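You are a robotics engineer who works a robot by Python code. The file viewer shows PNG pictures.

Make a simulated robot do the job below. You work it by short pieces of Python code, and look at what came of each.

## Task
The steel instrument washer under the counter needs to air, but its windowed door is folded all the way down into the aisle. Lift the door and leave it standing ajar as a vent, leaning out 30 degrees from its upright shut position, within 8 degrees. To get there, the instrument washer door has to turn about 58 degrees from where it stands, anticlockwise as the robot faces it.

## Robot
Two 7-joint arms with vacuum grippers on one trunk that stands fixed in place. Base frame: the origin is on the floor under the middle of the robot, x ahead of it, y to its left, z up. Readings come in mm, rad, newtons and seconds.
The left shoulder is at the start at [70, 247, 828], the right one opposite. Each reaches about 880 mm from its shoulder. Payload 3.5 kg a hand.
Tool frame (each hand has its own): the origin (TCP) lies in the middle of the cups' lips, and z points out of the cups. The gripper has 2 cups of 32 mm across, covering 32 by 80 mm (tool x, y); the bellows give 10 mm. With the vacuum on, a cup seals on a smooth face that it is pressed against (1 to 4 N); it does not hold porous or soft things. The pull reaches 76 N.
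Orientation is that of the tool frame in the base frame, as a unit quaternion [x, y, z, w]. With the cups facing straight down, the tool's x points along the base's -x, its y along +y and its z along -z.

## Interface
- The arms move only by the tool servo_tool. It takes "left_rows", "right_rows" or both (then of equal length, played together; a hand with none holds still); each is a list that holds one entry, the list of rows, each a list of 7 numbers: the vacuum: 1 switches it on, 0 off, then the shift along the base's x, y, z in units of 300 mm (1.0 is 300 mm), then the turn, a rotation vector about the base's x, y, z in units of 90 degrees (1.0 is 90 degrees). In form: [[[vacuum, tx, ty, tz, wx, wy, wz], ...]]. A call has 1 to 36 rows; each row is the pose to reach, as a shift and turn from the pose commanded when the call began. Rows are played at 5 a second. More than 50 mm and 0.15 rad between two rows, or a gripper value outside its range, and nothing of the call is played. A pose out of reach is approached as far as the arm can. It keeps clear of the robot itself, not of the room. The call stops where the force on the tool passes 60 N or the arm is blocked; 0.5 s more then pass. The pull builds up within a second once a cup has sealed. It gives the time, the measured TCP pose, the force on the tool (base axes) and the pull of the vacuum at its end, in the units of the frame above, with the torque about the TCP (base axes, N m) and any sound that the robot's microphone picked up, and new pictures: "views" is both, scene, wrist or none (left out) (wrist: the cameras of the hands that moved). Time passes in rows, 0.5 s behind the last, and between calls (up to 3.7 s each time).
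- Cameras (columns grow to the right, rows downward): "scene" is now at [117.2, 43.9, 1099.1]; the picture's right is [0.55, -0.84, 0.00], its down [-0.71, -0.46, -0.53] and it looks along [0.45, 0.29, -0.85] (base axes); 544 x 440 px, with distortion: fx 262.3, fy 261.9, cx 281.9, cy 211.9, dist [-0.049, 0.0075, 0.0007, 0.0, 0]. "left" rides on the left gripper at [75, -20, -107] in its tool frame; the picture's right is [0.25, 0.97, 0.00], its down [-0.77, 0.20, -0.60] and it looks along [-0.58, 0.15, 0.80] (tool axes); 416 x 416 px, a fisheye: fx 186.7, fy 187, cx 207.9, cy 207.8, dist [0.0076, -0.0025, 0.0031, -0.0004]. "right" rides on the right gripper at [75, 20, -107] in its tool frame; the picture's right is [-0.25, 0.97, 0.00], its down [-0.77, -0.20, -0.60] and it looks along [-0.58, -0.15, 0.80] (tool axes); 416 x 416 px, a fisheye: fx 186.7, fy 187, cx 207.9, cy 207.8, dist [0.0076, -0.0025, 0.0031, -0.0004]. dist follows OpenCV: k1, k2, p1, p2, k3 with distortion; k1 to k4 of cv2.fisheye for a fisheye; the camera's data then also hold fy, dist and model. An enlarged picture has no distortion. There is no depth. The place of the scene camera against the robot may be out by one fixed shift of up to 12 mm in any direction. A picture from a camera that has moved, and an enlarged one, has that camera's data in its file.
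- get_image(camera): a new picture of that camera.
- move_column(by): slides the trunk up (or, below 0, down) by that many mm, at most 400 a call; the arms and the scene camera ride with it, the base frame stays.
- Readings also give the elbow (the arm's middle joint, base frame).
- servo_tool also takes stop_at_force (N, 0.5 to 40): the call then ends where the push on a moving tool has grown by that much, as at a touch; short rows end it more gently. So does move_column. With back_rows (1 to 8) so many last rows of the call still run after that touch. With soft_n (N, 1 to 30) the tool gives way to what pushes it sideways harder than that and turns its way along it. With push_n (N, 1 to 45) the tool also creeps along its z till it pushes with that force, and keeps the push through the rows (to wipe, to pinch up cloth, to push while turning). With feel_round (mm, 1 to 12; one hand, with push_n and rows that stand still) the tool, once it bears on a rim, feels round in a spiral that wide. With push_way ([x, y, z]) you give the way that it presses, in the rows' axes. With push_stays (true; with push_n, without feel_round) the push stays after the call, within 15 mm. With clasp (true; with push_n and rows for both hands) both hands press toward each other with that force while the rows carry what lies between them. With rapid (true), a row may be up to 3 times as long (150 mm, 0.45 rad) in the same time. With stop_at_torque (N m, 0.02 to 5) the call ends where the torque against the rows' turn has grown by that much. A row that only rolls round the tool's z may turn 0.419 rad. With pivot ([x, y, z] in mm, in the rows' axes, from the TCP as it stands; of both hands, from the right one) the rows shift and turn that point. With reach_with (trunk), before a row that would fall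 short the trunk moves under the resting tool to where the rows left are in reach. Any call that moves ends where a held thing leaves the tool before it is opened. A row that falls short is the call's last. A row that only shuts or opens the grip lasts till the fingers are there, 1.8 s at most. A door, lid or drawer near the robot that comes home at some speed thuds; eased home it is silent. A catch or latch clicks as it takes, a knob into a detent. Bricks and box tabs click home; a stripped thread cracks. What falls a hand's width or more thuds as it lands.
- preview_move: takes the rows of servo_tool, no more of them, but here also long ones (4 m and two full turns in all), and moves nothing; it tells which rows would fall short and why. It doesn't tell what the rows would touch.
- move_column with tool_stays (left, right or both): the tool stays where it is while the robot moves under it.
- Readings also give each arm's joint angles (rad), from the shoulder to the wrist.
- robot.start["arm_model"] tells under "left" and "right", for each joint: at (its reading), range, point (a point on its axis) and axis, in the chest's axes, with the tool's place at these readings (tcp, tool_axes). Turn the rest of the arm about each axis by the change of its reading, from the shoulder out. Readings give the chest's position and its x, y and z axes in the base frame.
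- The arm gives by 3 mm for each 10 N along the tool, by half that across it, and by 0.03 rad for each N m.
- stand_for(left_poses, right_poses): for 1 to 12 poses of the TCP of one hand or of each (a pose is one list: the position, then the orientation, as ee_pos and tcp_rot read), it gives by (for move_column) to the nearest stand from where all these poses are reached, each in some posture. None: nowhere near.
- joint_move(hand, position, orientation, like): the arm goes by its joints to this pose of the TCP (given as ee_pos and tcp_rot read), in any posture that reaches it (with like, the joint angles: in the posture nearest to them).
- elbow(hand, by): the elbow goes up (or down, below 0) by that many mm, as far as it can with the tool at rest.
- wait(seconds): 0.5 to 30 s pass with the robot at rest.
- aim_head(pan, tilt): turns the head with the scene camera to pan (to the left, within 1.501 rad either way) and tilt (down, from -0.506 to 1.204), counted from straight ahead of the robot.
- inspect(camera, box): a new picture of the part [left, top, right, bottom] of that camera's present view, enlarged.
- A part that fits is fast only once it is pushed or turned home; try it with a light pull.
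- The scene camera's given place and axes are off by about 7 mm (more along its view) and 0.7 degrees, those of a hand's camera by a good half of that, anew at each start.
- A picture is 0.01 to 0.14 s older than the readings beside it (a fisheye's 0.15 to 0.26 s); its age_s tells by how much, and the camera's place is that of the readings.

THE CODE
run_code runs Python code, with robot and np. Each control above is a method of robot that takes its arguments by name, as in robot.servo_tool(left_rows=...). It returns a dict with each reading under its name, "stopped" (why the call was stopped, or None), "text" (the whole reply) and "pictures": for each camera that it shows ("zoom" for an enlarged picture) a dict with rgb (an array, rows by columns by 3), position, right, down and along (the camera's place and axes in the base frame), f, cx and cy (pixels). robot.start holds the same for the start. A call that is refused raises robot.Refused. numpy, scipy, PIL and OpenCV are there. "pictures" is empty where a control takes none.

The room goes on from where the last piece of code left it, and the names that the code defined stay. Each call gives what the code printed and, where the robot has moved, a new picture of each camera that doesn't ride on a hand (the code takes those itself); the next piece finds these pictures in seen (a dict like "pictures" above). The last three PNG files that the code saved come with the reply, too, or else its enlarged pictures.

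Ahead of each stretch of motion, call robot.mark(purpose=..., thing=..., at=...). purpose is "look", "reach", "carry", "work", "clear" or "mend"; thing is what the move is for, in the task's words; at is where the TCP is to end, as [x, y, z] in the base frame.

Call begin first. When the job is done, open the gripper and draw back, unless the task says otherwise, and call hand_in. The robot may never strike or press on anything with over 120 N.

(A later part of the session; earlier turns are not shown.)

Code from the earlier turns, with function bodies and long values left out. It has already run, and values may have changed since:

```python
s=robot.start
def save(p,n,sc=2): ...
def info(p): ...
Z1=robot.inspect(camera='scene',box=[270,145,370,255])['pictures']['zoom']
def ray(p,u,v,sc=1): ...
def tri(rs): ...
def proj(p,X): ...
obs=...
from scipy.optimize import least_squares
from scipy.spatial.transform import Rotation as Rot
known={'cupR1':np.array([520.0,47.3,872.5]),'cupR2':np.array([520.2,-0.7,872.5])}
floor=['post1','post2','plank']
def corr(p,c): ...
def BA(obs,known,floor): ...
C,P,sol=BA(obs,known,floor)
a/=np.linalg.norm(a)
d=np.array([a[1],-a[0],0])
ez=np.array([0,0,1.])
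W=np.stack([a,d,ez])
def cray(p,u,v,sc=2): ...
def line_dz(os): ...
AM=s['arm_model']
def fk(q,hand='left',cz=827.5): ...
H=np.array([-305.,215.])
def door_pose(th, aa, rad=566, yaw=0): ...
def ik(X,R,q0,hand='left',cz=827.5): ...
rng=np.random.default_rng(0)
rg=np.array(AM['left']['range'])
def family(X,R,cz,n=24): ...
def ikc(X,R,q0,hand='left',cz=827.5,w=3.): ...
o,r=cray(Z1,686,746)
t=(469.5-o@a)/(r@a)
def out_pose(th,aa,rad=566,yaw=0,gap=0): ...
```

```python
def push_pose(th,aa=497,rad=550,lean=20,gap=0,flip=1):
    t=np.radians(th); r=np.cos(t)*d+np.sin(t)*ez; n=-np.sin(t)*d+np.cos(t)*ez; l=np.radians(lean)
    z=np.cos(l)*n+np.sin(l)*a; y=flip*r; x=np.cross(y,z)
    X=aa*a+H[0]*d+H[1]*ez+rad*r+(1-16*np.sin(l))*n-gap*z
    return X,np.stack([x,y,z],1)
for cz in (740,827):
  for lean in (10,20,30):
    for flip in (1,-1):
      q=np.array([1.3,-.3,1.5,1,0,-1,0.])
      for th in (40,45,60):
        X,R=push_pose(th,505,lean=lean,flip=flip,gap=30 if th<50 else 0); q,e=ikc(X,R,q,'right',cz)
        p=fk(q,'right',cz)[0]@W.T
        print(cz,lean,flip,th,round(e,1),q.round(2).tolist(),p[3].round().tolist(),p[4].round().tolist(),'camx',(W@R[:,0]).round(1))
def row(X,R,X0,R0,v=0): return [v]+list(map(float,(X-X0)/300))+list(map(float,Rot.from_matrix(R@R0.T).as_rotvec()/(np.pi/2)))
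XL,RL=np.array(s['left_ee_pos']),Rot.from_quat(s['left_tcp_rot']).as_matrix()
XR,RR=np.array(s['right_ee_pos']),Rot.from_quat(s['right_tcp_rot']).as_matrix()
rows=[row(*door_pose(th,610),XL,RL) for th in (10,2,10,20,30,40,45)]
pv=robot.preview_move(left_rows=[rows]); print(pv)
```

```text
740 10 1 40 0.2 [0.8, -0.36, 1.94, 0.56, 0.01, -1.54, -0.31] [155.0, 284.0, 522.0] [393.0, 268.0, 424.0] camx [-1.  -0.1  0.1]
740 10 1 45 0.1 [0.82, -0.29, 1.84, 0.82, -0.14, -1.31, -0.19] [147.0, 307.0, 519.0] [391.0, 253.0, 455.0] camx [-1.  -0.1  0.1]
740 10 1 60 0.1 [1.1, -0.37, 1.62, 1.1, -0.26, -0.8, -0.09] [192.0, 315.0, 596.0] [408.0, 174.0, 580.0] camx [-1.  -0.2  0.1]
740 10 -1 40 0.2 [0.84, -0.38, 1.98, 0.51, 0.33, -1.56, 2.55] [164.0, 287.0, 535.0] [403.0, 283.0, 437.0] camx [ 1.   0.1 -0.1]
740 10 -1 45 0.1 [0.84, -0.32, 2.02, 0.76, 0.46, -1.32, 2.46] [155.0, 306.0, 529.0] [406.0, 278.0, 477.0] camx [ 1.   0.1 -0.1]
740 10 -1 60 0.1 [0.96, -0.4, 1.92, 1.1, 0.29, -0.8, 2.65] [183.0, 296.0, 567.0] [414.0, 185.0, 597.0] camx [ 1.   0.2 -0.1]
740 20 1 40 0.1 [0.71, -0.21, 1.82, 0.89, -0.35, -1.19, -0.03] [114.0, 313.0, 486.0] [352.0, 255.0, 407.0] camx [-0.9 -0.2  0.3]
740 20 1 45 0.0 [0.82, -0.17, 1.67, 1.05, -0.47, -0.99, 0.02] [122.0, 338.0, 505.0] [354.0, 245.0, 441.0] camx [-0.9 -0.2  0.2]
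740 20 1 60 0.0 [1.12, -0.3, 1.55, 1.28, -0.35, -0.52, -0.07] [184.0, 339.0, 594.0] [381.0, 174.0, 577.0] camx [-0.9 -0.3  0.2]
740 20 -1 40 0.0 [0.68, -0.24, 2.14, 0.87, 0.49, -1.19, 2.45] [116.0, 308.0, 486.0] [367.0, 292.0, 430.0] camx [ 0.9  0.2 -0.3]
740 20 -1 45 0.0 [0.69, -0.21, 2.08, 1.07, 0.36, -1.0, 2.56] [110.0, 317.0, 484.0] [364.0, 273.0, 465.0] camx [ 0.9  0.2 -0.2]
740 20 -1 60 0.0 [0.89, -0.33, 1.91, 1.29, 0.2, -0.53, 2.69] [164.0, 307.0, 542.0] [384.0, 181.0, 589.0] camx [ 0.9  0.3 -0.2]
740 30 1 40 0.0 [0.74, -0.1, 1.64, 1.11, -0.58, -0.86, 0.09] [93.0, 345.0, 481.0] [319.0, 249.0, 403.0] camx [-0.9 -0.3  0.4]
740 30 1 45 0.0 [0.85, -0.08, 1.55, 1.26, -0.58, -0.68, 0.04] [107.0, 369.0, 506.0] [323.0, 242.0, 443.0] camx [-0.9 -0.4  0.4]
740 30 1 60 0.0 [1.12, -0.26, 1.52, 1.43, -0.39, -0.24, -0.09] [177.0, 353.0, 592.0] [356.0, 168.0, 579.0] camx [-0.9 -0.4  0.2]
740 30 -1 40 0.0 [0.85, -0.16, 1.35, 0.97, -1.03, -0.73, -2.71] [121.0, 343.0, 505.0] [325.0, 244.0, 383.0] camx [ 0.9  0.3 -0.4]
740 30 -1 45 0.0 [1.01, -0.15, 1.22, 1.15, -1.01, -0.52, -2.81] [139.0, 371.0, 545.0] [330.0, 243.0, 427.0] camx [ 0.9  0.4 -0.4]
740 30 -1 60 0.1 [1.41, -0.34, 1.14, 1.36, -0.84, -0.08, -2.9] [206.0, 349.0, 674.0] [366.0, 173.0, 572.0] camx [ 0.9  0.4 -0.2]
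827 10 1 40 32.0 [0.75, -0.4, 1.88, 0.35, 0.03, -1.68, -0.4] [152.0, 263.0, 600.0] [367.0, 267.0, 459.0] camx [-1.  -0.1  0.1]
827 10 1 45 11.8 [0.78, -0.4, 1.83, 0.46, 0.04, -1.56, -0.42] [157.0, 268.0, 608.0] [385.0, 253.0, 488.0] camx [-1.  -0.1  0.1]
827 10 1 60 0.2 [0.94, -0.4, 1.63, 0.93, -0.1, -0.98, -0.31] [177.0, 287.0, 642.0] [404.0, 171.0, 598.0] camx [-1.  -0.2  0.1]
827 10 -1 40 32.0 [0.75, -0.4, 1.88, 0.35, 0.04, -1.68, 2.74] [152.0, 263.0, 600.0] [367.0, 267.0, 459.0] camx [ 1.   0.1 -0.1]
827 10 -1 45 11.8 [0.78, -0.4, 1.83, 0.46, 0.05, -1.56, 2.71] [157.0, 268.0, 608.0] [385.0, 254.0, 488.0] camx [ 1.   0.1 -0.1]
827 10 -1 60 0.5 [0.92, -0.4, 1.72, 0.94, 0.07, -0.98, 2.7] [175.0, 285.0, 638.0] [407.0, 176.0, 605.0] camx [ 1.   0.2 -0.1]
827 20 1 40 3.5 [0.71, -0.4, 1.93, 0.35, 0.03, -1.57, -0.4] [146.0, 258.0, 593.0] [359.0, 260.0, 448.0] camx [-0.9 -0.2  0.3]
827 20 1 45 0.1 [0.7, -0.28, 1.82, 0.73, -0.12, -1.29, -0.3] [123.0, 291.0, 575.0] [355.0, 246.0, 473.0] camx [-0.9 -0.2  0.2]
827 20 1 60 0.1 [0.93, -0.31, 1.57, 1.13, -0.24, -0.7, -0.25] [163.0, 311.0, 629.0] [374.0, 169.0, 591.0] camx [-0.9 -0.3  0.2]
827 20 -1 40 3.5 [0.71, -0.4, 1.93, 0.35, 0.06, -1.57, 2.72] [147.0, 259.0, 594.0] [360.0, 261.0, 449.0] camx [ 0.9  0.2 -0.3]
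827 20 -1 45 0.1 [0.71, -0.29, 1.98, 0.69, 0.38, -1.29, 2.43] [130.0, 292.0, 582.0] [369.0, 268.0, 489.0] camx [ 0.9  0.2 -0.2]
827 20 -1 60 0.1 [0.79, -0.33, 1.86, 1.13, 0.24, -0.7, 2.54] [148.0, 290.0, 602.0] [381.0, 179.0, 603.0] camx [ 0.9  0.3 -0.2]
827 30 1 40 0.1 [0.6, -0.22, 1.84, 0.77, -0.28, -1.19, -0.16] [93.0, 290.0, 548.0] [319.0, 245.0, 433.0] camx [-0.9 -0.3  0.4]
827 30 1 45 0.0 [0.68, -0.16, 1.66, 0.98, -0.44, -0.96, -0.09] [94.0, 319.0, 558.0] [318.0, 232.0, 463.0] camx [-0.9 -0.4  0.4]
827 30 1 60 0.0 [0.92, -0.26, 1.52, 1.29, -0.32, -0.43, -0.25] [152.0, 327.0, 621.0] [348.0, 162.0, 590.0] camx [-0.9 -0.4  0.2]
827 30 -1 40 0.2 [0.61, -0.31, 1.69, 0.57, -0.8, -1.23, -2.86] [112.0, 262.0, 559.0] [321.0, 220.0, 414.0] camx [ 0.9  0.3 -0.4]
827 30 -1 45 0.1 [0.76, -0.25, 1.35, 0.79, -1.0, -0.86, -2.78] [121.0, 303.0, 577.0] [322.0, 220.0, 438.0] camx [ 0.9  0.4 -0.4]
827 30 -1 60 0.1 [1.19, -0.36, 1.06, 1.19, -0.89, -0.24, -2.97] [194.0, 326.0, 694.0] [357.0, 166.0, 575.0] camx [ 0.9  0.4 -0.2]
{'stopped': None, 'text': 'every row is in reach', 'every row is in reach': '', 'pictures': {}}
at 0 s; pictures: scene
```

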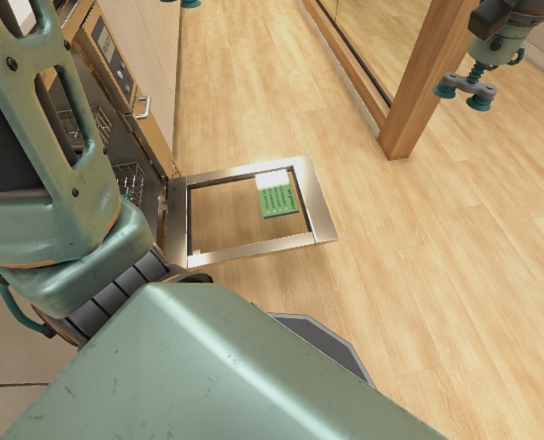

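```python
from scipy.spatial.transform import Slerp
def state(r,h): return np.array(r[h+'_ee_pos'],float),Rot.from_quat(r[h+'_tcp_rot']).as_matrix()
def ease(n):
    t=np.arange(1,n+1)/n; return t*t*(3-2*t)
def rep(r):
    print(r['text'])
    for h in ('left','right'):
        if h+'_ee_pos' in r:
            p=fk(r[h+'_joint angles'],h,r['chest position'][2])[0]@W.T
            print(h,'tcp',(W@np.array(r[h+'_ee_pos'])).round(1),'elbow',(W@np.array(r[h+'_elbow'])).round(),'j5',p[4].round(),'F',(W@np.array(r[h+'_wrist_force'])).round(1))
Xg,Rg=door_pose(2,610); Xa=Xg-55*Rg[:,2]
sl=Slerp([0,1],Rot.from_matrix([RL,Rg]))
rows=[row(XL+(Xa-XL)*u,sl(u).as_matrix(),XL,RL) for u in ease(22)]
robot.mark(purpose='reach',thing='instrument washer door',at=Xg.tolist())
r=robot.servo_tool(left_rows=[rows],views='both'); rep(r)
L1=r['pictures']['left']; L1['cam']=1; save(L1,'l1.png')
```

```text
time_s: 4.8
left_ee_pos: [616.0, 247.1, 324.5]
left_tcp_rot: [0.383, 0.924, -0.008, 0.014]
left_wrist_force: [0.4, -1.0, -0.3]
left_moment: [-0.02, 0.02, -0.01]
left_pull: 0.1
left_joint angles: [1.532, -0.113, -0.321, 1.044, -0.375, -0.433, -0.489]
left_elbow: [426.5, 216.6, 785.3]
right_ee_pos: [520.4, 23.3, 872.3]
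right_tcp_rot: [-0.001, 1.0, 0.001, 0.001]
right_wrist_force: [-0.8, -0.6, -0.5]
right_moment: [-0.01, 0.01, 0.03]
right_pull: 0.1
right_joint angles: [2.602, -0.194, 0.778, 1.278, 0.843, -1.239, -0.049]
right_elbow: [268.7, -157.5, 1113.8]
left joints allow a turn about the tool's z of: [3.84, -5.411]
trunk travel left (down, up): [-324.0, 516.0]
chest position: [-0.3, 1.2, 827.7]
chest axes: [[1.0, 0.0, -0.0002], [0.0, 1.0, -0.0001], [0.0002, 0.0001, 1.0]]
head pan, tilt: [0.578, 1.007]
left tcp [611.1 259.  324.5] elbow [455. 147. 785.] j5 [597. 222. 583.] F [-0.4  1.  -0.3]
right tcp [385.5 350.3 872.3] elbow [  80.  301. 1114.] j5 [ 336.  297. 1087.] F [-1.  -0.1 -0.5]
at 5 s; pictures: scene, l1.png
```

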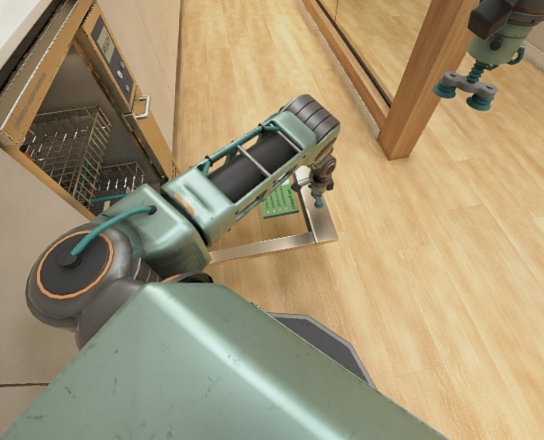

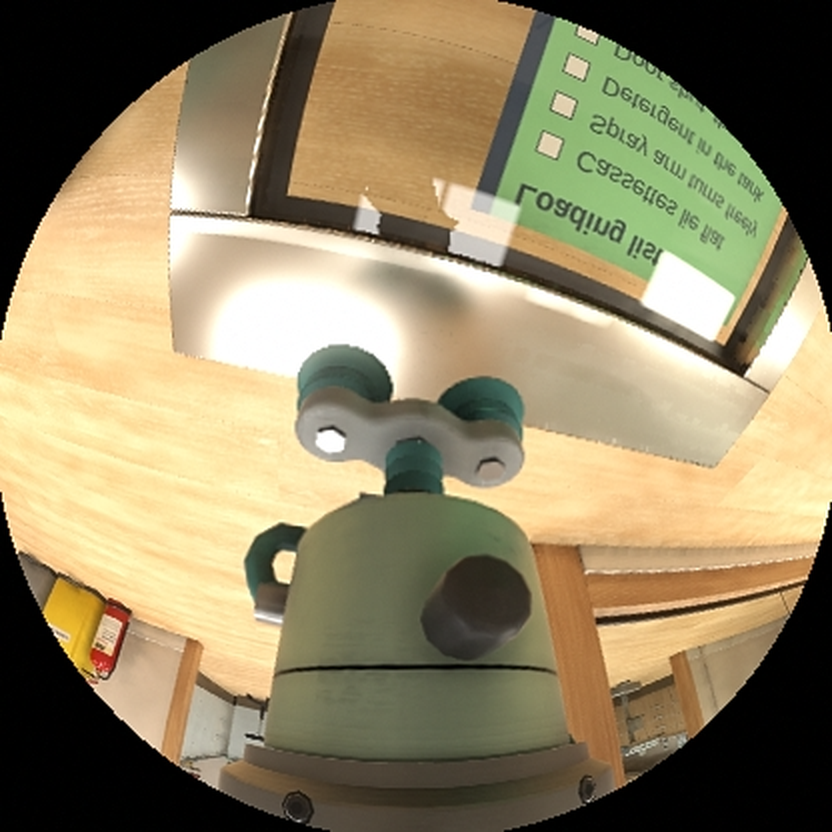

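```python
L1=robot.get_image(camera='left')['pictures']['left']; L1['cam']=1; save(L1,'l1.png'); info(L1)
Z13=robot.inspect(camera='scene',box=[150,160,190,200])['pictures']['zoom']; info(Z13); save(Z13,'z13.png',2); Z13['cam']=0
Z14=robot.inspect(camera='scene',box=[270,130,360,250])['pictures']['zoom']; info(Z14); save(Z14,'z14.png',2); Z14['cam']=0
for k in ('tipNear','tipFar','railNear','railFar','winTN','winTF','noteTN'): print(k,(proj(corr(L1,C[1]),P[k])*2+.5).round())
```

```text
{'position': [547.4, 289.2, 429.4], 'right': [0.5056, 0.8626, -0.013], 'down': [0.6747, -0.3859, 0.6292], 'along': [0.5378, -0.3269, -0.7771], 'f': 186.7, 'cx': 207.9, 'cy': 207.8, 'fy': 187.0, 'dist': [0.0076, -0.0025, 0.0031, -0.0004], 'model': 'fisheye', 'age_s': 0.157, 'cam': 1} (416, 416, 3)
{'position': [117.3, 43.8, 1098.4], 'right': [0.5457, -0.838, -0.0001], 'down': [-0.7088, -0.4615, -0.5335], 'along': [0.447, 0.2912, -0.8458], 'f': 2835.6, 'cx': 1494.8, 'cy': 571.0, 'age_s': 0.104} (442, 544, 3)
{'position': [117.3, 43.8, 1098.4], 'right': [0.5457, -0.838, -0.0001], 'down': [-0.7088, -0.4615, -0.5335], 'along': [0.447, 0.2912, -0.8458], 'f': 955.7, 'cx': 150.1, 'cy': 301.8, 'age_s': 0.104} (442, 544, 3)
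tipNear [[160. 355.]]
tipFar [[712. 474.]]
railNear [[153. 212.]]
railFar [[770. 397.]]
winTN [[232. 215.]]
winTF [[743. 376.]]
noteTN [[458. 205.]]
at 5 s; pictures: l1.png, z13.png, z14.png
```

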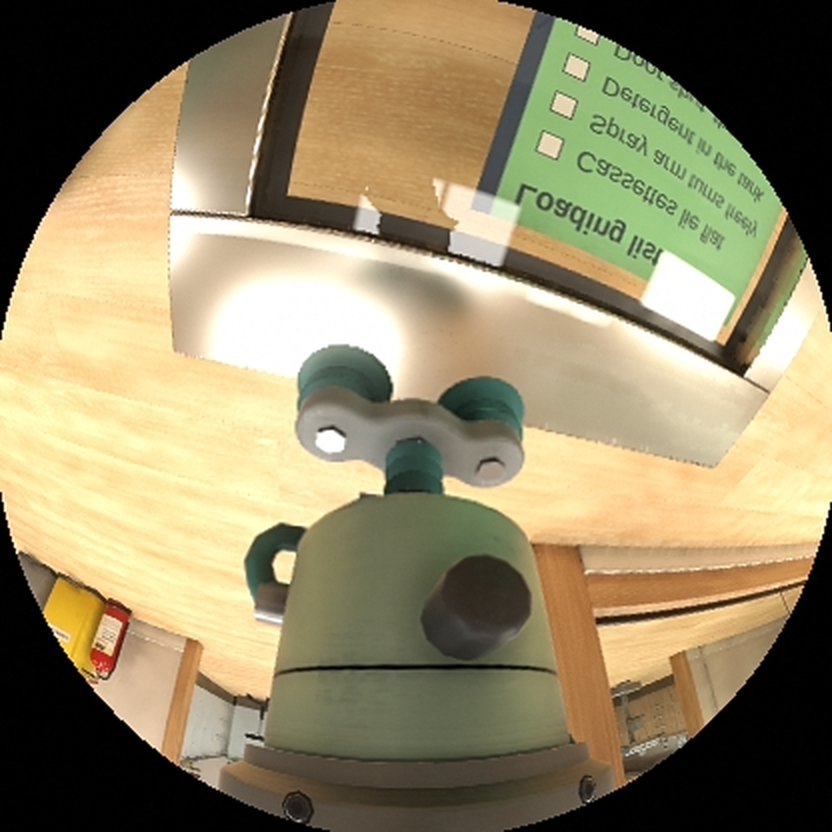

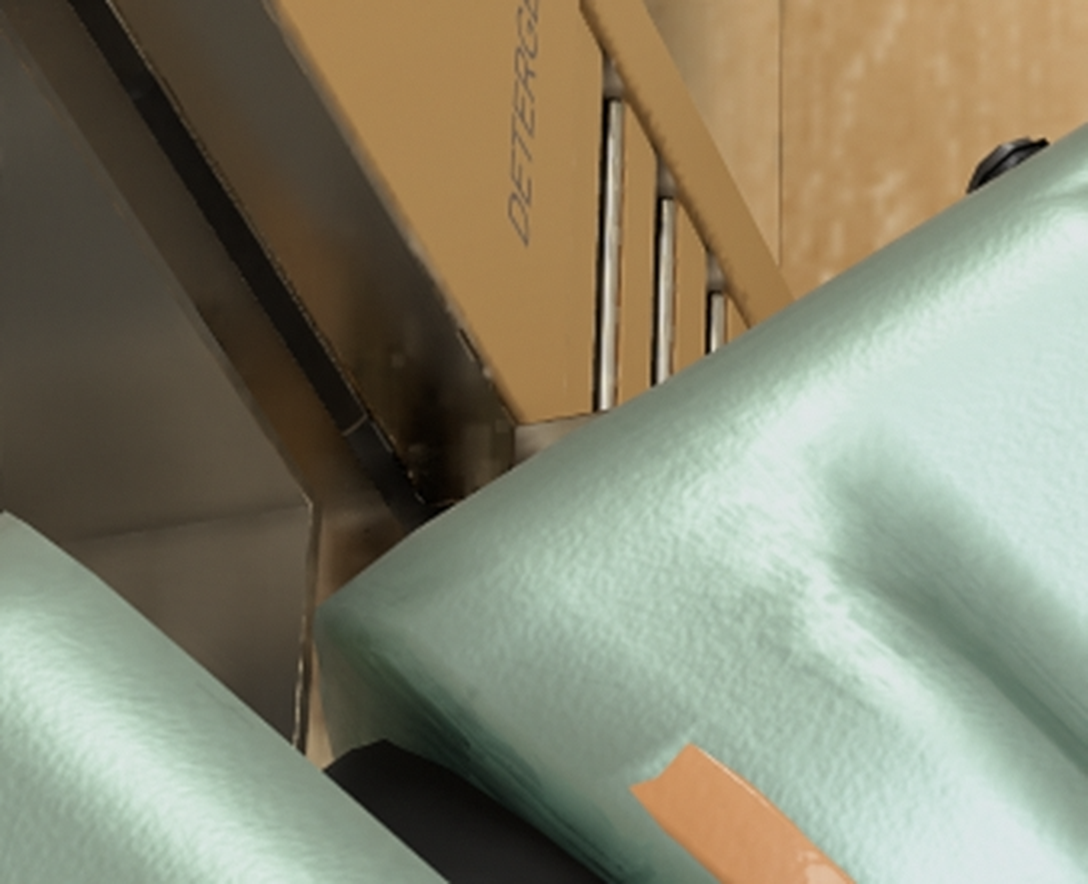

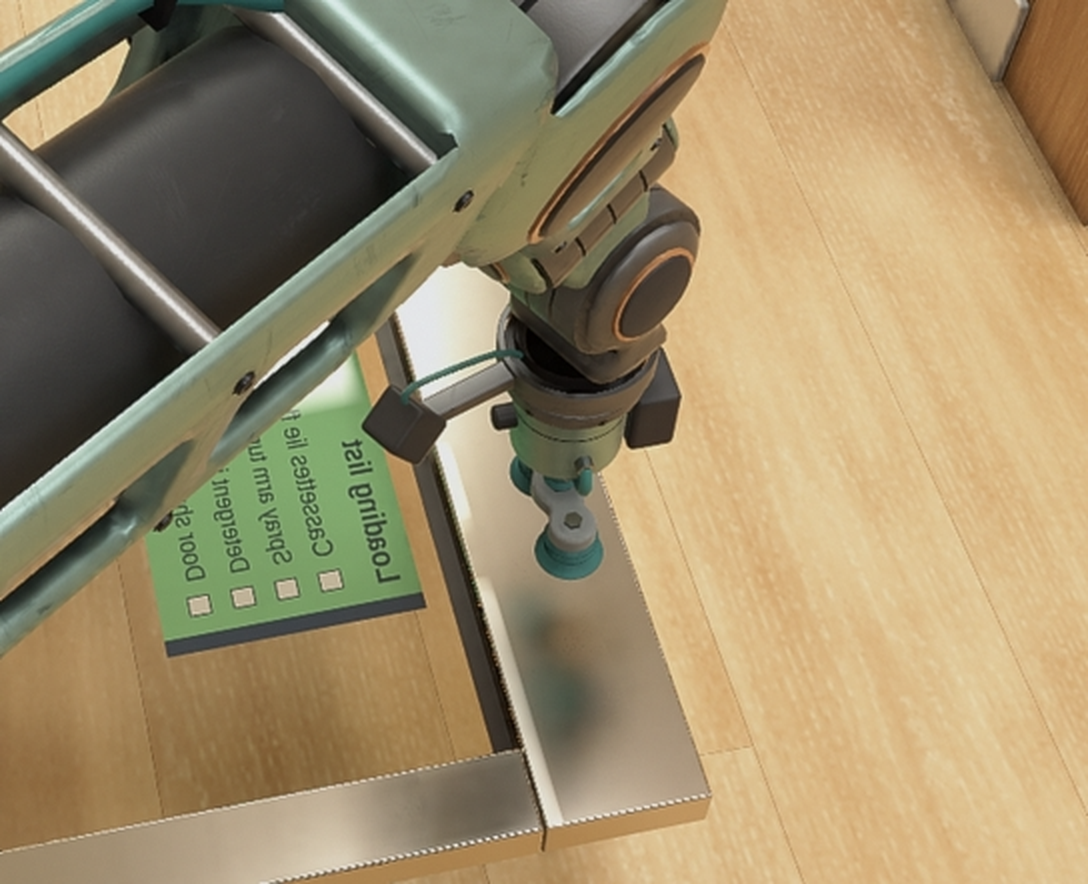

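```python
for k,uv in {'tipNear':(174,350),'tipFar':(713,467),'railNear':(169,213),'railFar':(770,391),'winTN':(249,216),'winTF':(742,375),'noteTN':(471,209)}.items(): obs[k].append((L1,*uv))
C,P,sol=BA(obs,known,floor)
print(sol.cost); print(C.round(4))
for k,v in P.items(): print(k,(W@v).round(1))
S1=seen['scene']; S1['cam']=0
```

```text
20.703121544039274
[[-1.23646e+01  7.48140e+00 -2.53520e+00 -5.90000e-03 -1.30000e-02
  -5.70000e-03]
 [-9.47700e-01 -8.26800e-01  1.95520e+00 -1.03000e-02  8.90000e-03
   3.80000e-03]
 [ 1.14000e+00  3.53000e-01  3.04080e+00 -3.90000e-03  4.70000e-03
   5.20000e-03]]
tipNear [475.9 304.7 259.4]
tipFar [891.6 304.5 259. ]
railNear [475.7 223.6 257.7]
railFar [890.8 220.5 256.8]
winTN [520.5 222.2 255.6]
winTF [844.  220.9 255.3]
botNear [ 474.8 -229.1  241.2]
botFar [ 888.7 -229.8  241.8]
winBN [ 518.9 -228.2  240.4]
winBF [ 842.8 -229.9  240.6]
hingeFar [ 892.6 -306.   236.3]
noteBN [623.4  60.1 225.8]
noteTN [624.2 200.4 230.2]
post1 [998.  815.3  -0. ]
post2 [997.2 937.1  -0. ]
skirt [1162.6  815.3   73.5]
plank [ 9.2030e+02  1.1885e+03 -1.0000e-01]
panTL [ 911.3 -304.   798.7]
panTR [1039.5 -305.3  799. ]
panBL [ 911.1 -303.9  590.9]
panBR [1039.5 -304.9  591. ]
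lcdTL [ 929.4 -306.9  772.1]
lcdTR [1025.3 -303.7  775.2]
lcdBL [ 925.6 -303.4  715.5]
boxTL [ 897.8 -308.4  821.8]
boxTR [1069.8 -309.5  822.5]
openTop [ 863.5 -334.4  803.5]
at 5 s; pictures: none, as the robot has not moved
```

```python
H=np.array([-307.,209.])
Xt,Rt=door_pose(2,612,570)
Xe=Xt+10*Rt[:,2]
rows=[row(Xa+(Xe-Xa)*u,Rt,Xa,Rg,1) for u in np.arange(1,16)/15]
robot.mark(purpose='reach',thing='instrument washer door',at=Xt.tolist())
r=robot.servo_tool(left_rows=[rows],stop_at_force=5,views='wrist'); rep(r)
save(r['pictures']['left'],'l2.png')
```

```text
time_s: 8.2
left_ee_pos: [618.8, 245.5, 257.8]
left_tcp_rot: [0.383, 0.924, -0.008, 0.014]
left_wrist_force: [1.6, -1.0, 1.5]
left_moment: [-0.05, -0.05, -0.02]
left_pull: 75.3
left_joint angles: [1.312, -0.059, -0.29, 0.737, -0.333, -0.518, -0.476]
left_elbow: [408.5, 235.3, 707.4]
right_ee_pos: [520.4, 23.3, 872.3]
right_tcp_rot: [-0.001, 1.0, 0.001, 0.001]
right_wrist_force: [-0.3, 0.0, -0.1]
right_moment: [0.02, 0.0, -0.03]
right_pull: 0.1
right_joint angles: [2.602, -0.194, 0.778, 1.278, 0.843, -1.239, -0.049]
right_elbow: [265.9, -158.4, 1111.9]
left joints allow a turn about the tool's z of: [3.491, -5.061]
trunk travel left (down, up): [-323.0, 517.0]
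chest position: [-0.2, 1.2, 827.6]
chest axes: [[1.0, -0.0001, -0.0003], [0.0001, 1.0, -0.0001], [0.0003, 0.0001, 1.0]]
head pan, tilt: [0.578, 1.007]
stopped in row 15 (left hand): the force on the tool changed by as much as was asked; the commanded pose now lies on the row's line, as far along as the tool got
left tcp [612.  262.1 257.8] elbow [456. 121. 707.] j5 [597. 219. 515.] F [0.4 1.8 1.5]
right tcp [385.5 350.3 872.3] elbow [  77.  300. 1112.] j5 [ 336.  297. 1087.] F [-0.2 -0.2 -0.1]
at 8 s; pictures: scene, l2.png
```

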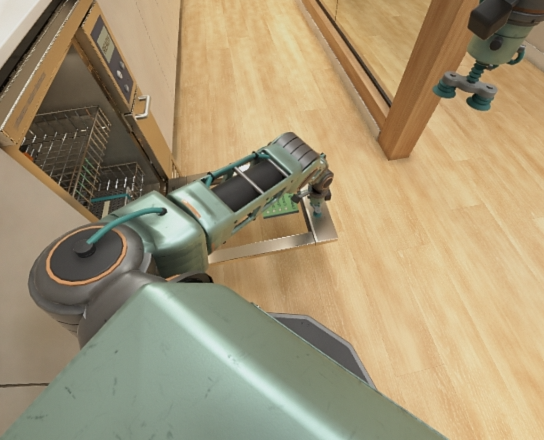

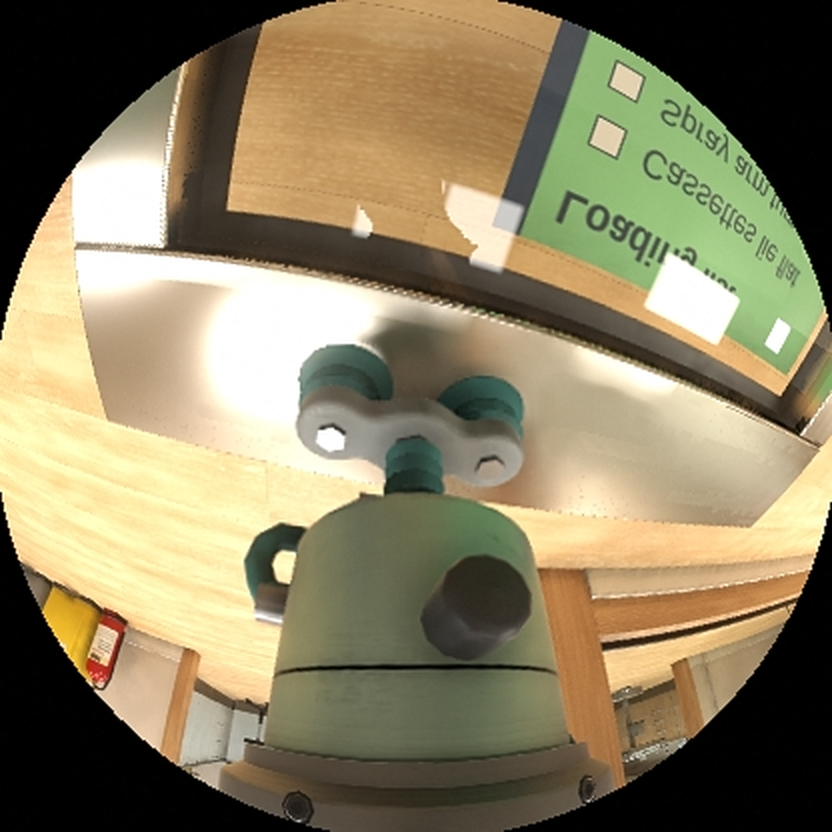

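```python
def hinge_pt(): return H[0]*d+H[1]*ez
def turn(X,R,deg):
    Q=Rot.from_rotvec(-a*np.radians(deg)).as_matrix(); h=hinge_pt()
    return h+Q@(X-h),Q@R
X0,R0_=state(r,'left'); Xgrip=X0.copy(); Rgrip=R0_.copy()
print(W@turn(X0,R0_,22)[0])
assert turn(X0,R0_,22)[0][2]>400
rows=[row(*turn(X0,R0_,22*u),X0,R0_,1) for u in ease(15)]
Xc,Rc=turn(X0,R0_,22)
robot.mark(purpose='work',thing='instrument washer door',at=turn(X0,R0_,43)[0].tolist())
r=robot.servo_tool(left_rows=[rows],views='wrist'); rep(r)
X1,R1=state(r,'left'); print('tool-frame force',R1.T@np.array(r['left_wrist_force']),'lag',R1.T@(X1-Xc))
save(r['pictures']['left'],'l3.png')
```

```text
[611.95075282 202.38581972 467.43772568]
time_s: 11.6
left_ee_pos: [577.0, 287.0, 468.5]
left_tcp_rot: [0.374, 0.904, -0.078, 0.194]
left_wrist_force: [3.4, 0.5, -13.7]
left_moment: [-0.04, -0.22, -0.06]
left_pull: 75.6
left_joint angles: [1.96, 0.026, -0.386, 1.695, -0.672, 0.014, -0.819]
left_elbow: [410.8, 267.9, 933.9]
right_ee_pos: [521.0, 22.9, 870.7]
right_tcp_rot: [-0.001, 1.0, 0.001, 0.0]
right_wrist_force: [0.3, 0.4, -0.1]
right_moment: [-0.01, -0.01, 0.01]
right_pull: 0.0
right_joint angles: [2.602, -0.194, 0.778, 1.278, 0.841, -1.239, -0.049]
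right_elbow: [267.8, -155.7, 1111.1]
left joints allow a turn about the tool's z of: [2.443, -4.363]
trunk travel left (down, up): [-323.0, 517.0]
chest position: [0.3, -0.2, 827.8]
chest axes: [[1.0, 0.0001, -0.0016], [-0.0001, 1.0, -0.0007], [0.0016, 0.0007, 1.0]]
head pan, tilt: [0.578, 1.007]
left tcp [611.6 203.2 468.5] elbow [480. 100. 934.] j5 [612.  93. 714.] F [  2.8   2.  -13.7]
right tcp [385.7 351.  870.7] elbow [  80.  299. 1111.] j5 [ 336.  297. 1087.] F [ 0.5 -0.1 -0.1]
tool-frame force [ 3.72887216  2.69819986 13.35347258] lag [-1.18143158 -0.39046247 -0.6365579 ]
at 12 s; pictures: scene, l3.png
```

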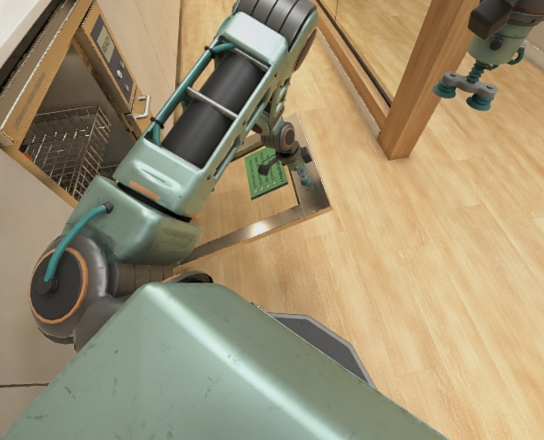

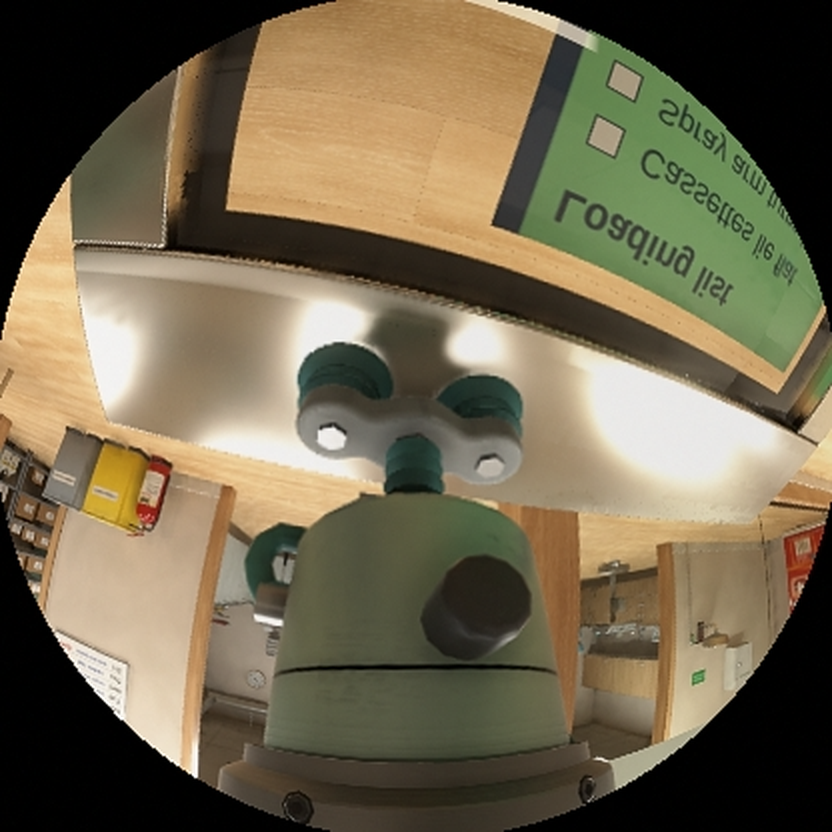

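```python
def sim(poses,q,hand='left',cz=827.7):
    rg=np.array(AM[hand]['range']); out=[]
    for X,R in poses:
        q,e=ik(X,R,np.array(q,float),hand,cz); out.append((q,e,fk(q,hand,cz)[0]@W.T))
    return out
o=sim([turn(Xgrip,Rgrip,t) for t in range(2,23,2)],[1.312,-0.059,-0.29,0.737,-0.333,-0.518,-0.476]); print('check',o[-1][0].round(2))
ts=list(range(24,60,2))
for t,(q,e,p) in zip(ts,sim([turn(Xgrip,Rgrip,t) for t in ts],r['left_joint angles'])): print(t+2,round(e,1),q.round(2),p[3].round(),p[4].round(),p[5].round())
print(robot.preview_move(left_rows=[[row(*turn(Xgrip,Rgrip,t),Xc,Rc,1) for t in ts]])['text'])
R2=robot.get_image(camera='right')['pictures']['right']; save(R2,'r2.png')
Z=robot.inspect(camera='right',box=[235,70,345,170])['pictures']['zoom']; save(Z,'z.png')
```

```text
check [ 1.95  0.03 -0.39  1.68 -0.67  0.   -0.81]
26 0.0 [ 2.    0.05 -0.4   1.74 -0.71  0.01 -0.86] [484.  90. 949.] [614.  77. 726.] [613. 110. 656.]
28 0.0 [ 2.04  0.08 -0.42  1.79 -0.75  0.02 -0.91] [487.  78. 963.] [614.  59. 740.] [613.  94. 670.]
30 0.0 [ 2.08  0.11 -0.45  1.83 -0.79  0.02 -0.96] [489.  66. 976.] [615.  40. 752.] [613.  78. 684.]
32 0.0 [ 2.12  0.14 -0.47  1.87 -0.83  0.02 -1.01] [492.  52. 988.] [614.  21. 764.] [613.  61. 697.]
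34 0.0 [ 2.16  0.17 -0.5   1.91 -0.86  0.01 -1.05] [ 494.   37. 1000.] [614.   1. 775.] [613.  44. 710.]
36 0.0 [ 2.2   0.2  -0.53  1.95 -0.9  -0.   -1.1 ] [ 496.   21. 1011.] [613. -19. 785.] [613.  26. 722.]
38 0.0 [ 2.24  0.24 -0.57  1.98 -0.94 -0.02 -1.15] [ 497.    5. 1021.] [612. -40. 794.] [613.   8. 733.]
40 0.0 [ 2.28  0.27 -0.61  2.01 -0.97 -0.04 -1.19] [ 498.  -12. 1030.] [610. -61. 803.] [613. -10. 744.]
42 0.0 [ 2.32  0.31 -0.65  2.03 -1.01 -0.07 -1.24] [ 499.  -30. 1038.] [608. -82. 810.] [613. -29. 754.]
44 0.0 [ 2.36  0.34 -0.69  2.05 -1.04 -0.11 -1.27] [ 499.  -48. 1045.] [ 605. -104.  817.] [613. -48. 763.]
46 0.0 [ 2.4   0.38 -0.74  2.07 -1.07 -0.14 -1.31] [ 498.  -66. 1052.] [ 602. -125.  823.] [613. -68. 772.]
48 0.0 [ 2.44  0.41 -0.78  2.08 -1.11 -0.19 -1.34] [ 497.  -84. 1057.] [ 599. -146.  829.] [613. -88. 780.]
50 0.0 [ 2.48  0.45 -0.84  2.08 -1.14 -0.23 -1.36] [ 495. -102. 1062.] [ 596. -168.  833.] [ 613. -108.  787.]
52 0.0 [ 2.52  0.48 -0.89  2.08 -1.17 -0.28 -1.38] [ 493. -121. 1065.] [ 592. -189.  837.] [ 613. -128.  794.]
54 0.0 [ 2.56  0.51 -0.94  2.08 -1.21 -0.32 -1.4 ] [ 491. -139. 1067.] [ 589. -210.  840.] [ 613. -148.  800.]
56 0.0 [ 2.6   0.55 -0.99  2.07 -1.25 -0.37 -1.41] [ 488. -157. 1069.] [ 585. -232.  842.] [ 613. -169.  805.]
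58 0.0 [ 2.64  0.58 -1.05  2.06 -1.28 -0.42 -1.41] [ 485. -174. 1069.] [ 582. -253.  843.] [ 613. -190.  809.]
60 0.0 [ 2.68  0.62 -1.1   2.04 -1.32 -0.47 -1.4 ] [ 482. -192. 1068.] [ 578. -274.  843.] [ 613. -211.  813.]
every row is in reach
at 12 s; pictures: scene, r2.png, z.png
```

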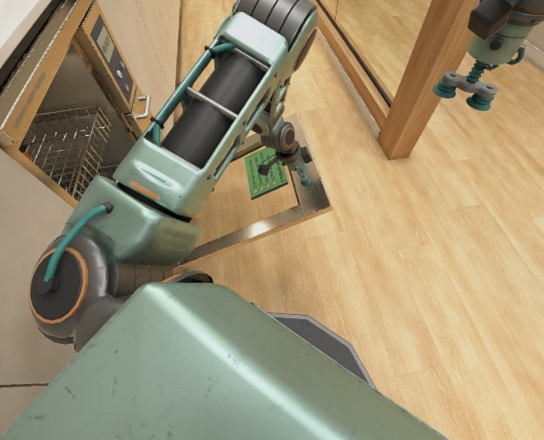

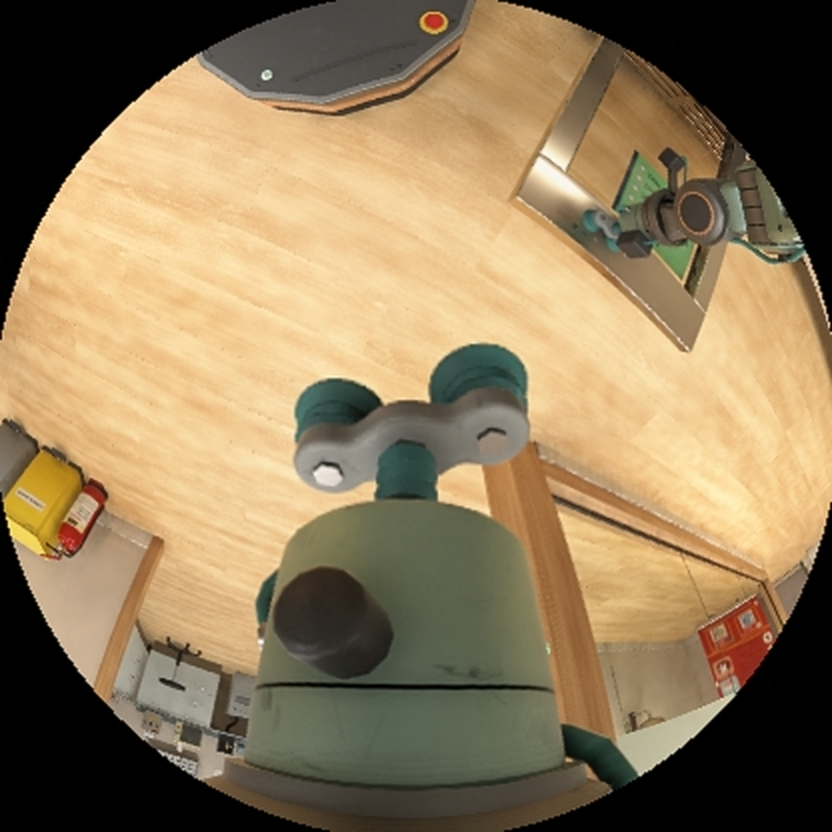

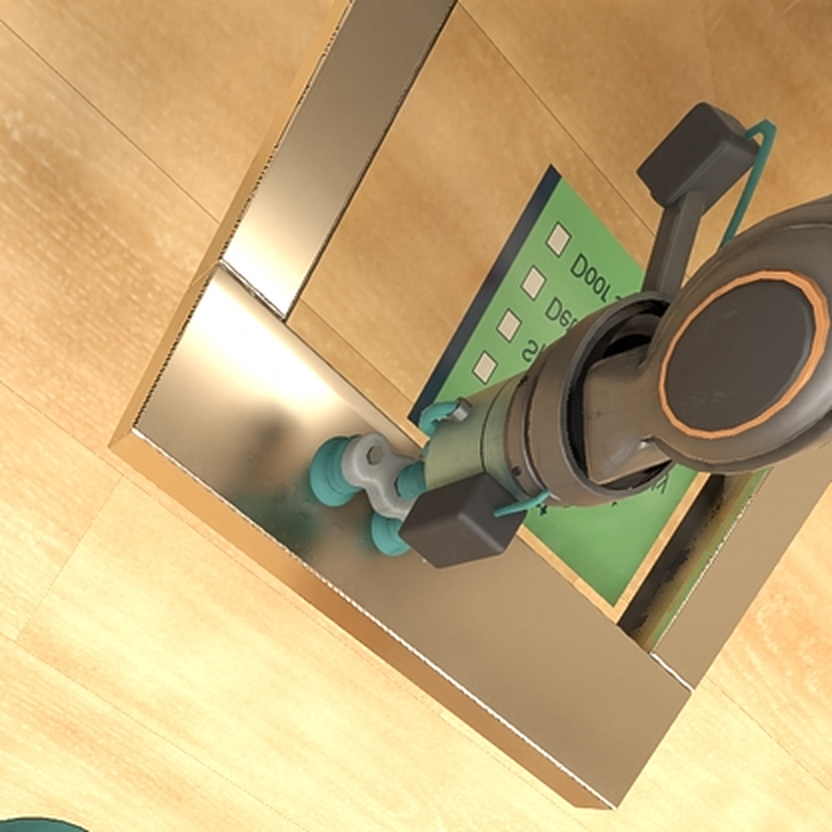

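```python
qR=np.array(r['right_joint angles'])
Xp,Rp=push_pose(47,503,rad=555,lean=22,gap=70)
qT,e=ikc(Xp,Rp,np.array([0.7,-0.28,1.82,0.73,-0.12,-1.29,-0.3]),'right',827.7); print(W@Xp,qT.round(2),e)
print('angle',np.degrees(Rot.from_matrix(Rp@RR.T).magnitude()))
sl=Slerp([0,1],Rot.from_matrix([RR,Rp]))
N=28
def rpath(u): return XR+(Xp-XR)*u+np.sin(np.pi*u)*(25*a+20*d), sl(u).as_matrix()
ps=[rpath(u) for u in ease(N)]
for i,((X,R),(q,e,p)) in enumerate(zip(ps,sim(ps,qR,'right'))):
    if i%2: print(i,round(e,1),q.round(2),'el',p[3].round(),'j5',p[4].round(),'tcp',(W@X).round(),'cam',(W@(X+R@[75,20,-107])).round())
ps2=[push_pose(47,503,555,22,g) for g in (50,25,0)]+[push_pose(t,503,555,22) for t in (50,53,56,58,60)]
for (X,R),(q_,e,p) in zip(ps2,sim(ps2,q,'right')): print(round(e,1),q_.round(2),'el',p[3].round(),'j5',p[4].round(),'tcp',(W@X).round())
rrows=[row(X,R,XR,RR) for X,R in ps]
lrows=[row(*turn(Xgrip,Rgrip,22+23*u),Xc,Rc,1) for u in list(ease(18))+[1]*(N-18)]
print(robot.preview_move(left_rows=[lrows],right_rows=[rrows])['text'])
print(robot.preview_move(right_rows=[rrows+[row(X,R,XR,RR) for X,R in ps2]])['text'])
```

```text
[476.77753846 122.62820892 567.23195466] [ 0.69 -0.17  1.74  0.86 -0.26 -1.21 -0.21] 0.052428756480226484
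angle 129.17473087530217
1 0.0 [ 2.58 -0.16  0.81  1.29  0.84 -1.21 -0.03] el [  77.  310. 1112.] j5 [ 334.  302. 1086.] tcp [388. 348. 868.] cam [347. 284. 976.]
3 0.0 [ 2.52 -0.1   0.9   1.32  0.82 -1.15  0.02] el [  74.  339. 1104.] j5 [ 330.  317. 1078.] tcp [395. 341. 856.] cam [349. 286. 967.]
5 0.0 [ 2.42 -0.    1.    1.37  0.78 -1.05  0.09] el [  71.  380. 1086.] j5 [ 325.  342. 1061.] tcp [405. 331. 836.] cam [352. 290. 951.]
7 0.0 [ 2.29  0.1   1.11  1.43  0.69 -0.93  0.17] el [  69.  427. 1053.] j5 [ 320.  372. 1029.] tcp [418. 317. 812.] cam [356. 294. 926.]
9 0.0 [ 2.12  0.19  1.21  1.49  0.57 -0.8   0.22] el [  68.  471. 1005.] j5 [315. 403. 980.] tcp [432. 300. 784.] cam [359. 298. 894.]
11 0.0 [ 1.93  0.26  1.29  1.54  0.42 -0.69  0.22] el [ 69. 504. 945.] j5 [313. 426. 913.] tcp [445. 279. 752.] cam [361. 299. 852.]
13 0.0 [ 1.73  0.29  1.34  1.56  0.25 -0.6   0.19] el [ 72. 522. 875.] j5 [312. 437. 834.] tcp [456. 256. 720.] cam [362. 296. 804.]
15 0.0 [ 1.51  0.28  1.39  1.54  0.08 -0.58  0.12] el [ 76. 521. 800.] j5 [312. 431. 747.] tcp [464. 231. 687.] cam [362. 286. 750.]
17 0.0 [ 1.3   0.23  1.43  1.47 -0.09 -0.62  0.04] el [ 81. 502. 727.] j5 [313. 408. 662.] tcp [470. 205. 656.] cam [362. 270. 696.]
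19 0.0 [ 1.1   0.15  1.47  1.35 -0.23 -0.73 -0.02] el [ 86. 465. 663.] j5 [315. 373. 586.] tcp [473. 179. 628.] cam [362. 249. 644.]
21 0.0 [ 0.93  0.05  1.53  1.19 -0.33 -0.87 -0.06] el [ 90. 416. 613.] j5 [318. 331. 526.] tcp [475. 157. 603.] cam [363. 227. 599.]
23 0.0 [ 0.8  -0.06  1.6   1.03 -0.38 -1.03 -0.08] el [ 95. 367. 582.] j5 [322. 293. 484.] tcp [476. 139. 584.] cam [365. 208. 564.]
25 0.0 [ 0.72 -0.15  1.66  0.89 -0.4  -1.16 -0.09] el [100. 329. 568.] j5 [326. 265. 461.] tcp [477. 127. 572.] cam [367. 193. 541.]
27 0.0 [ 0.69 -0.19  1.69  0.83 -0.4  -1.21 -0.1 ] el [103. 314. 564.] j5 [328. 255. 453.] tcp [477. 123. 567.] cam [367. 188. 533.]
0.0 [ 0.7  -0.21  1.68  0.85 -0.4  -1.17 -0.1 ] el [109. 310. 569.] j5 [336. 244. 464.] tcp [484. 109. 580.]
0.0 [ 0.72 -0.24  1.67  0.86 -0.39 -1.13 -0.1 ] el [118. 303. 575.] j5 [345. 230. 477.] tcp [494.  92. 596.]
0.0 [ 0.74 -0.27  1.67  0.86 -0.39 -1.08 -0.11] el [127. 296. 581.] j5 [355. 215. 491.] tcp [503.  75. 611.]
0.0 [ 0.78 -0.26  1.62  0.96 -0.38 -0.96 -0.13] el [132. 308. 590.] j5 [357. 207. 513.] tcp [503.  54. 631.]
0.0 [ 0.83 -0.26  1.57  1.04 -0.37 -0.86 -0.16] el [139. 315. 601.] j5 [359. 198. 535.] tcp [503.  31. 649.]
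0.0 [ 0.88 -0.27  1.54  1.11 -0.35 -0.76 -0.18] el [148. 319. 613.] j5 [362. 186. 558.] tcp [503.   7. 666.]
0.0 [ 0.91 -0.28  1.53  1.14 -0.34 -0.7  -0.19] el [155. 319. 622.] j5 [364. 177. 572.] tcp [503.  -9. 677.]
0.0 [ 0.94 -0.3   1.51  1.17 -0.32 -0.64 -0.21] el [162. 318. 631.] j5 [367. 168. 587.] tcp [503. -25. 687.]
every row is in reach
right hand would fall short: row 31 (row 31: the arm would meet the robot's body; short by 11.0 mm and 0.0 rad; another posture of the arm reaches the last pose; with reach_with the robot looks for a place from which the rows are in reach)
at 12 s; pictures: scene
```

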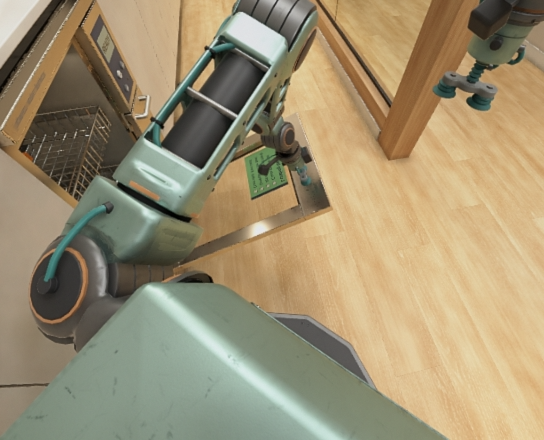

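```python
print(robot.preview_move(left_rows=[lrows+[lrows[-1]]*len(ps2)],right_rows=[rrows+[row(X,R,XR,RR) for X,R in ps2]])['text'])
A_=np.array(rrows); print(np.linalg.norm(np.diff(A_[:,1:4],axis=0),axis=1).max()*300,np.linalg.norm(np.diff(A_[:,4:],axis=0),axis=1).max()*np.pi/2)
```

```text
right hand would fall short: row 31 (row 31: the arm would meet the robot's body; short by 11.0 mm and 0.0 rad; another posture of the arm reaches the last pose; with reach_with the robot looks for a place from which the rows are in reach)
21.02614279515364 0.1205726860201341
at 12 s; pictures: scene
```

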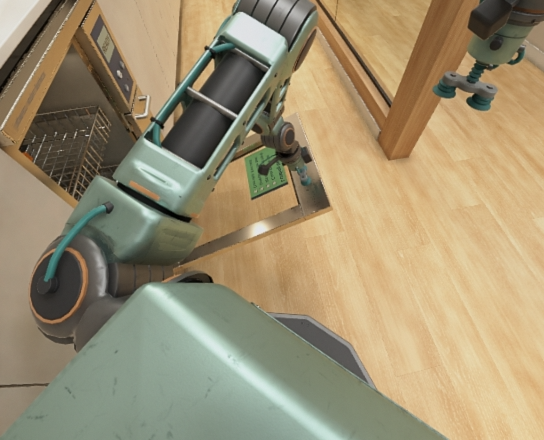

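```python
def test(th,aa,rad,lean):
    Xp,Rp=push_pose(th,aa,rad,lean,70); sl=Slerp([0,1],Rot.from_matrix([RR,Rp]))
    ps=[(XR+(Xp-XR)*u+np.sin(np.pi*u)*(25*a+20*d), sl(u).as_matrix()) for u in ease(25)]
    ps2=[push_pose(th,aa,rad,lean,g) for g in (50,25,0)]+[push_pose(t,aa,rad,lean) for t in np.linspace(th,61,8)[1:]]
    print(th,aa,rad,lean,robot.preview_move(right_rows=[[row(X,R,XR,RR) for X,R in ps+ps2]])['text'][:170])
    return ps
for v in ((47,503,555,22),(47,503,555,32),(47,503,555,12),(47,490,555,22),(47,497,570,22),(48,497,565,22),(48,497,565,15),(49,497,565,12)): test(*v)
```

```text
47 503 555 22 right hand would fall short: row 28 (row 28: the arm would meet the robot's body; short by 12.0 mm and 0.0 rad; another posture of the arm reaches the last pose; with rea
47 503 555 32 every row is in reach
47 503 555 12 right hand would fall short: row 23, 24, 25, 26, 27, 28, 29, 30, 31, 32, 33, 34, 35 (row 23: the arm would meet the robot's body; short by 6.0 mm and 0.035 rad; the last 
47 490 555 22 every row is in reach
47 497 570 22 every row is in reach
48 497 565 22 every row is in reach
48 497 565 15 right hand would fall short: row 27, 28, 29 (row 27: the arm would meet the robot's body; short by 11.0 mm and 0.0 rad; another posture of the arm reaches the last pose; 
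49 497 565 12 right hand would fall short: row 27, 28, 29, 30, 31, 32, 33, 34, 35 (row 27: the arm would meet the robot's body; short by 25.0 mm and 0.0 rad; the last pose is in reach
at 12 s; pictures: scene
```

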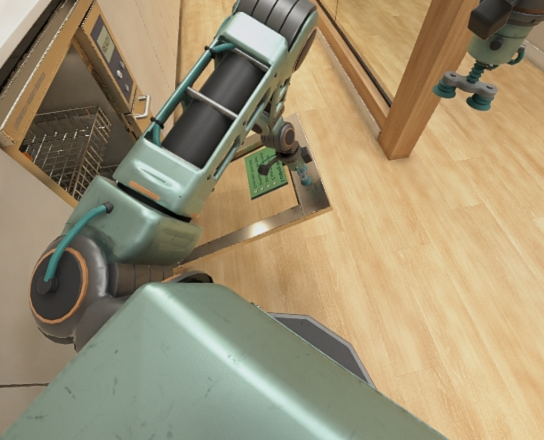

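```python
PA,PRad,PL=510,568,28
ps=test(48,PA,PRad,PL)
rrows=[row(X,R,XR,RR) for X,R in ps]
lrows=[row(*turn(Xgrip,Rgrip,22+24*u),Xc,Rc,1) for u in list(ease(17))+[1]*8]
A_=np.array(rrows); print(np.linalg.norm(np.diff(A_[:,4:],axis=0),axis=1).max()*np.pi/2)
pv=robot.preview_move(left_rows=[lrows],right_rows=[rrows])['text']; print(pv); assert pv.startswith('every')
robot.mark(purpose='work',thing='instrument washer door',at=turn(Xgrip,Rgrip,46)[0].tolist())
r=robot.servo_tool(left_rows=[lrows],right_rows=[rrows],views='wrist'); rep(r)
Xc,Rc=turn(Xgrip,Rgrip,46); XRc,RRc=ps[-1]
X1,R1=state(r,'left'); print('tool-frame force',R1.T@np.array(r['left_wrist_force']),'lag',R1.T@(X1-Xc))
save(r['pictures']['left'],'l4.png'); R4=robot.get_image(camera='right')['pictures']['right']; R4['cam']=2; save(R4,'r4.png')
```

```text
48 510 568 28 every row is in reach
0.13246558701623626
every row is in reach
time_s: 17.5
left_ee_pos: [469.1, 396.0, 654.7]
left_tcp_rot: [0.349, 0.843, -0.156, 0.379]
left_wrist_force: [-9.9, -3.8, -22.2]
left_moment: [-0.09, -0.45, 0.01]
left_pull: 75.9
left_joint angles: [2.44, 0.41, -0.801, 2.086, -1.127, -0.176, -1.351]
left_elbow: [294.8, 405.9, 1058.0]
right_ee_pos: [426.2, 248.9, 582.9]
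right_tcp_rot: [0.053, 0.449, 0.857, -0.248]
right_wrist_force: [-0.2, 0.1, 0.1]
right_moment: [0.02, -0.01, 0.01]
right_pull: 0.1
right_joint angles: [0.733, -0.093, 1.597, 1.038, -0.503, -0.962, -0.04]
right_elbow: [309.7, -181.9, 565.6]
left joints allow a turn about the tool's z of: [1.745, -4.538]
right joints allow a turn about the tool's z of: [3.316, -2.793]
trunk travel left (down, up): [-323.0, 517.0]
chest position: [0.0, 0.5, 828.5]
chest axes: [[1.0, 0.0001, -0.0007], [-0.0001, 1.0, -0.0016], [0.0007, 0.0016, 1.0]]
head pan, tilt: [0.578, 1.007]
left tcp [611.9  49.8 654.7] elbow [ 495.  -80. 1058.] j5 [ 596. -150.  830.] F [ -9.7  -4.3 -22.2]
right tcp [477.7 123.9 582.9] elbow [ 91. 347. 566.] j5 [312. 259. 469.] F [-0.1 -0.2  0.1]
tool-frame force [19.45651737 -9.71666338 11.50305979] lag [ 0.44858129 -0.06101923 -4.14783354]
at 18 s; pictures: scene, l4.png, r4.png
```

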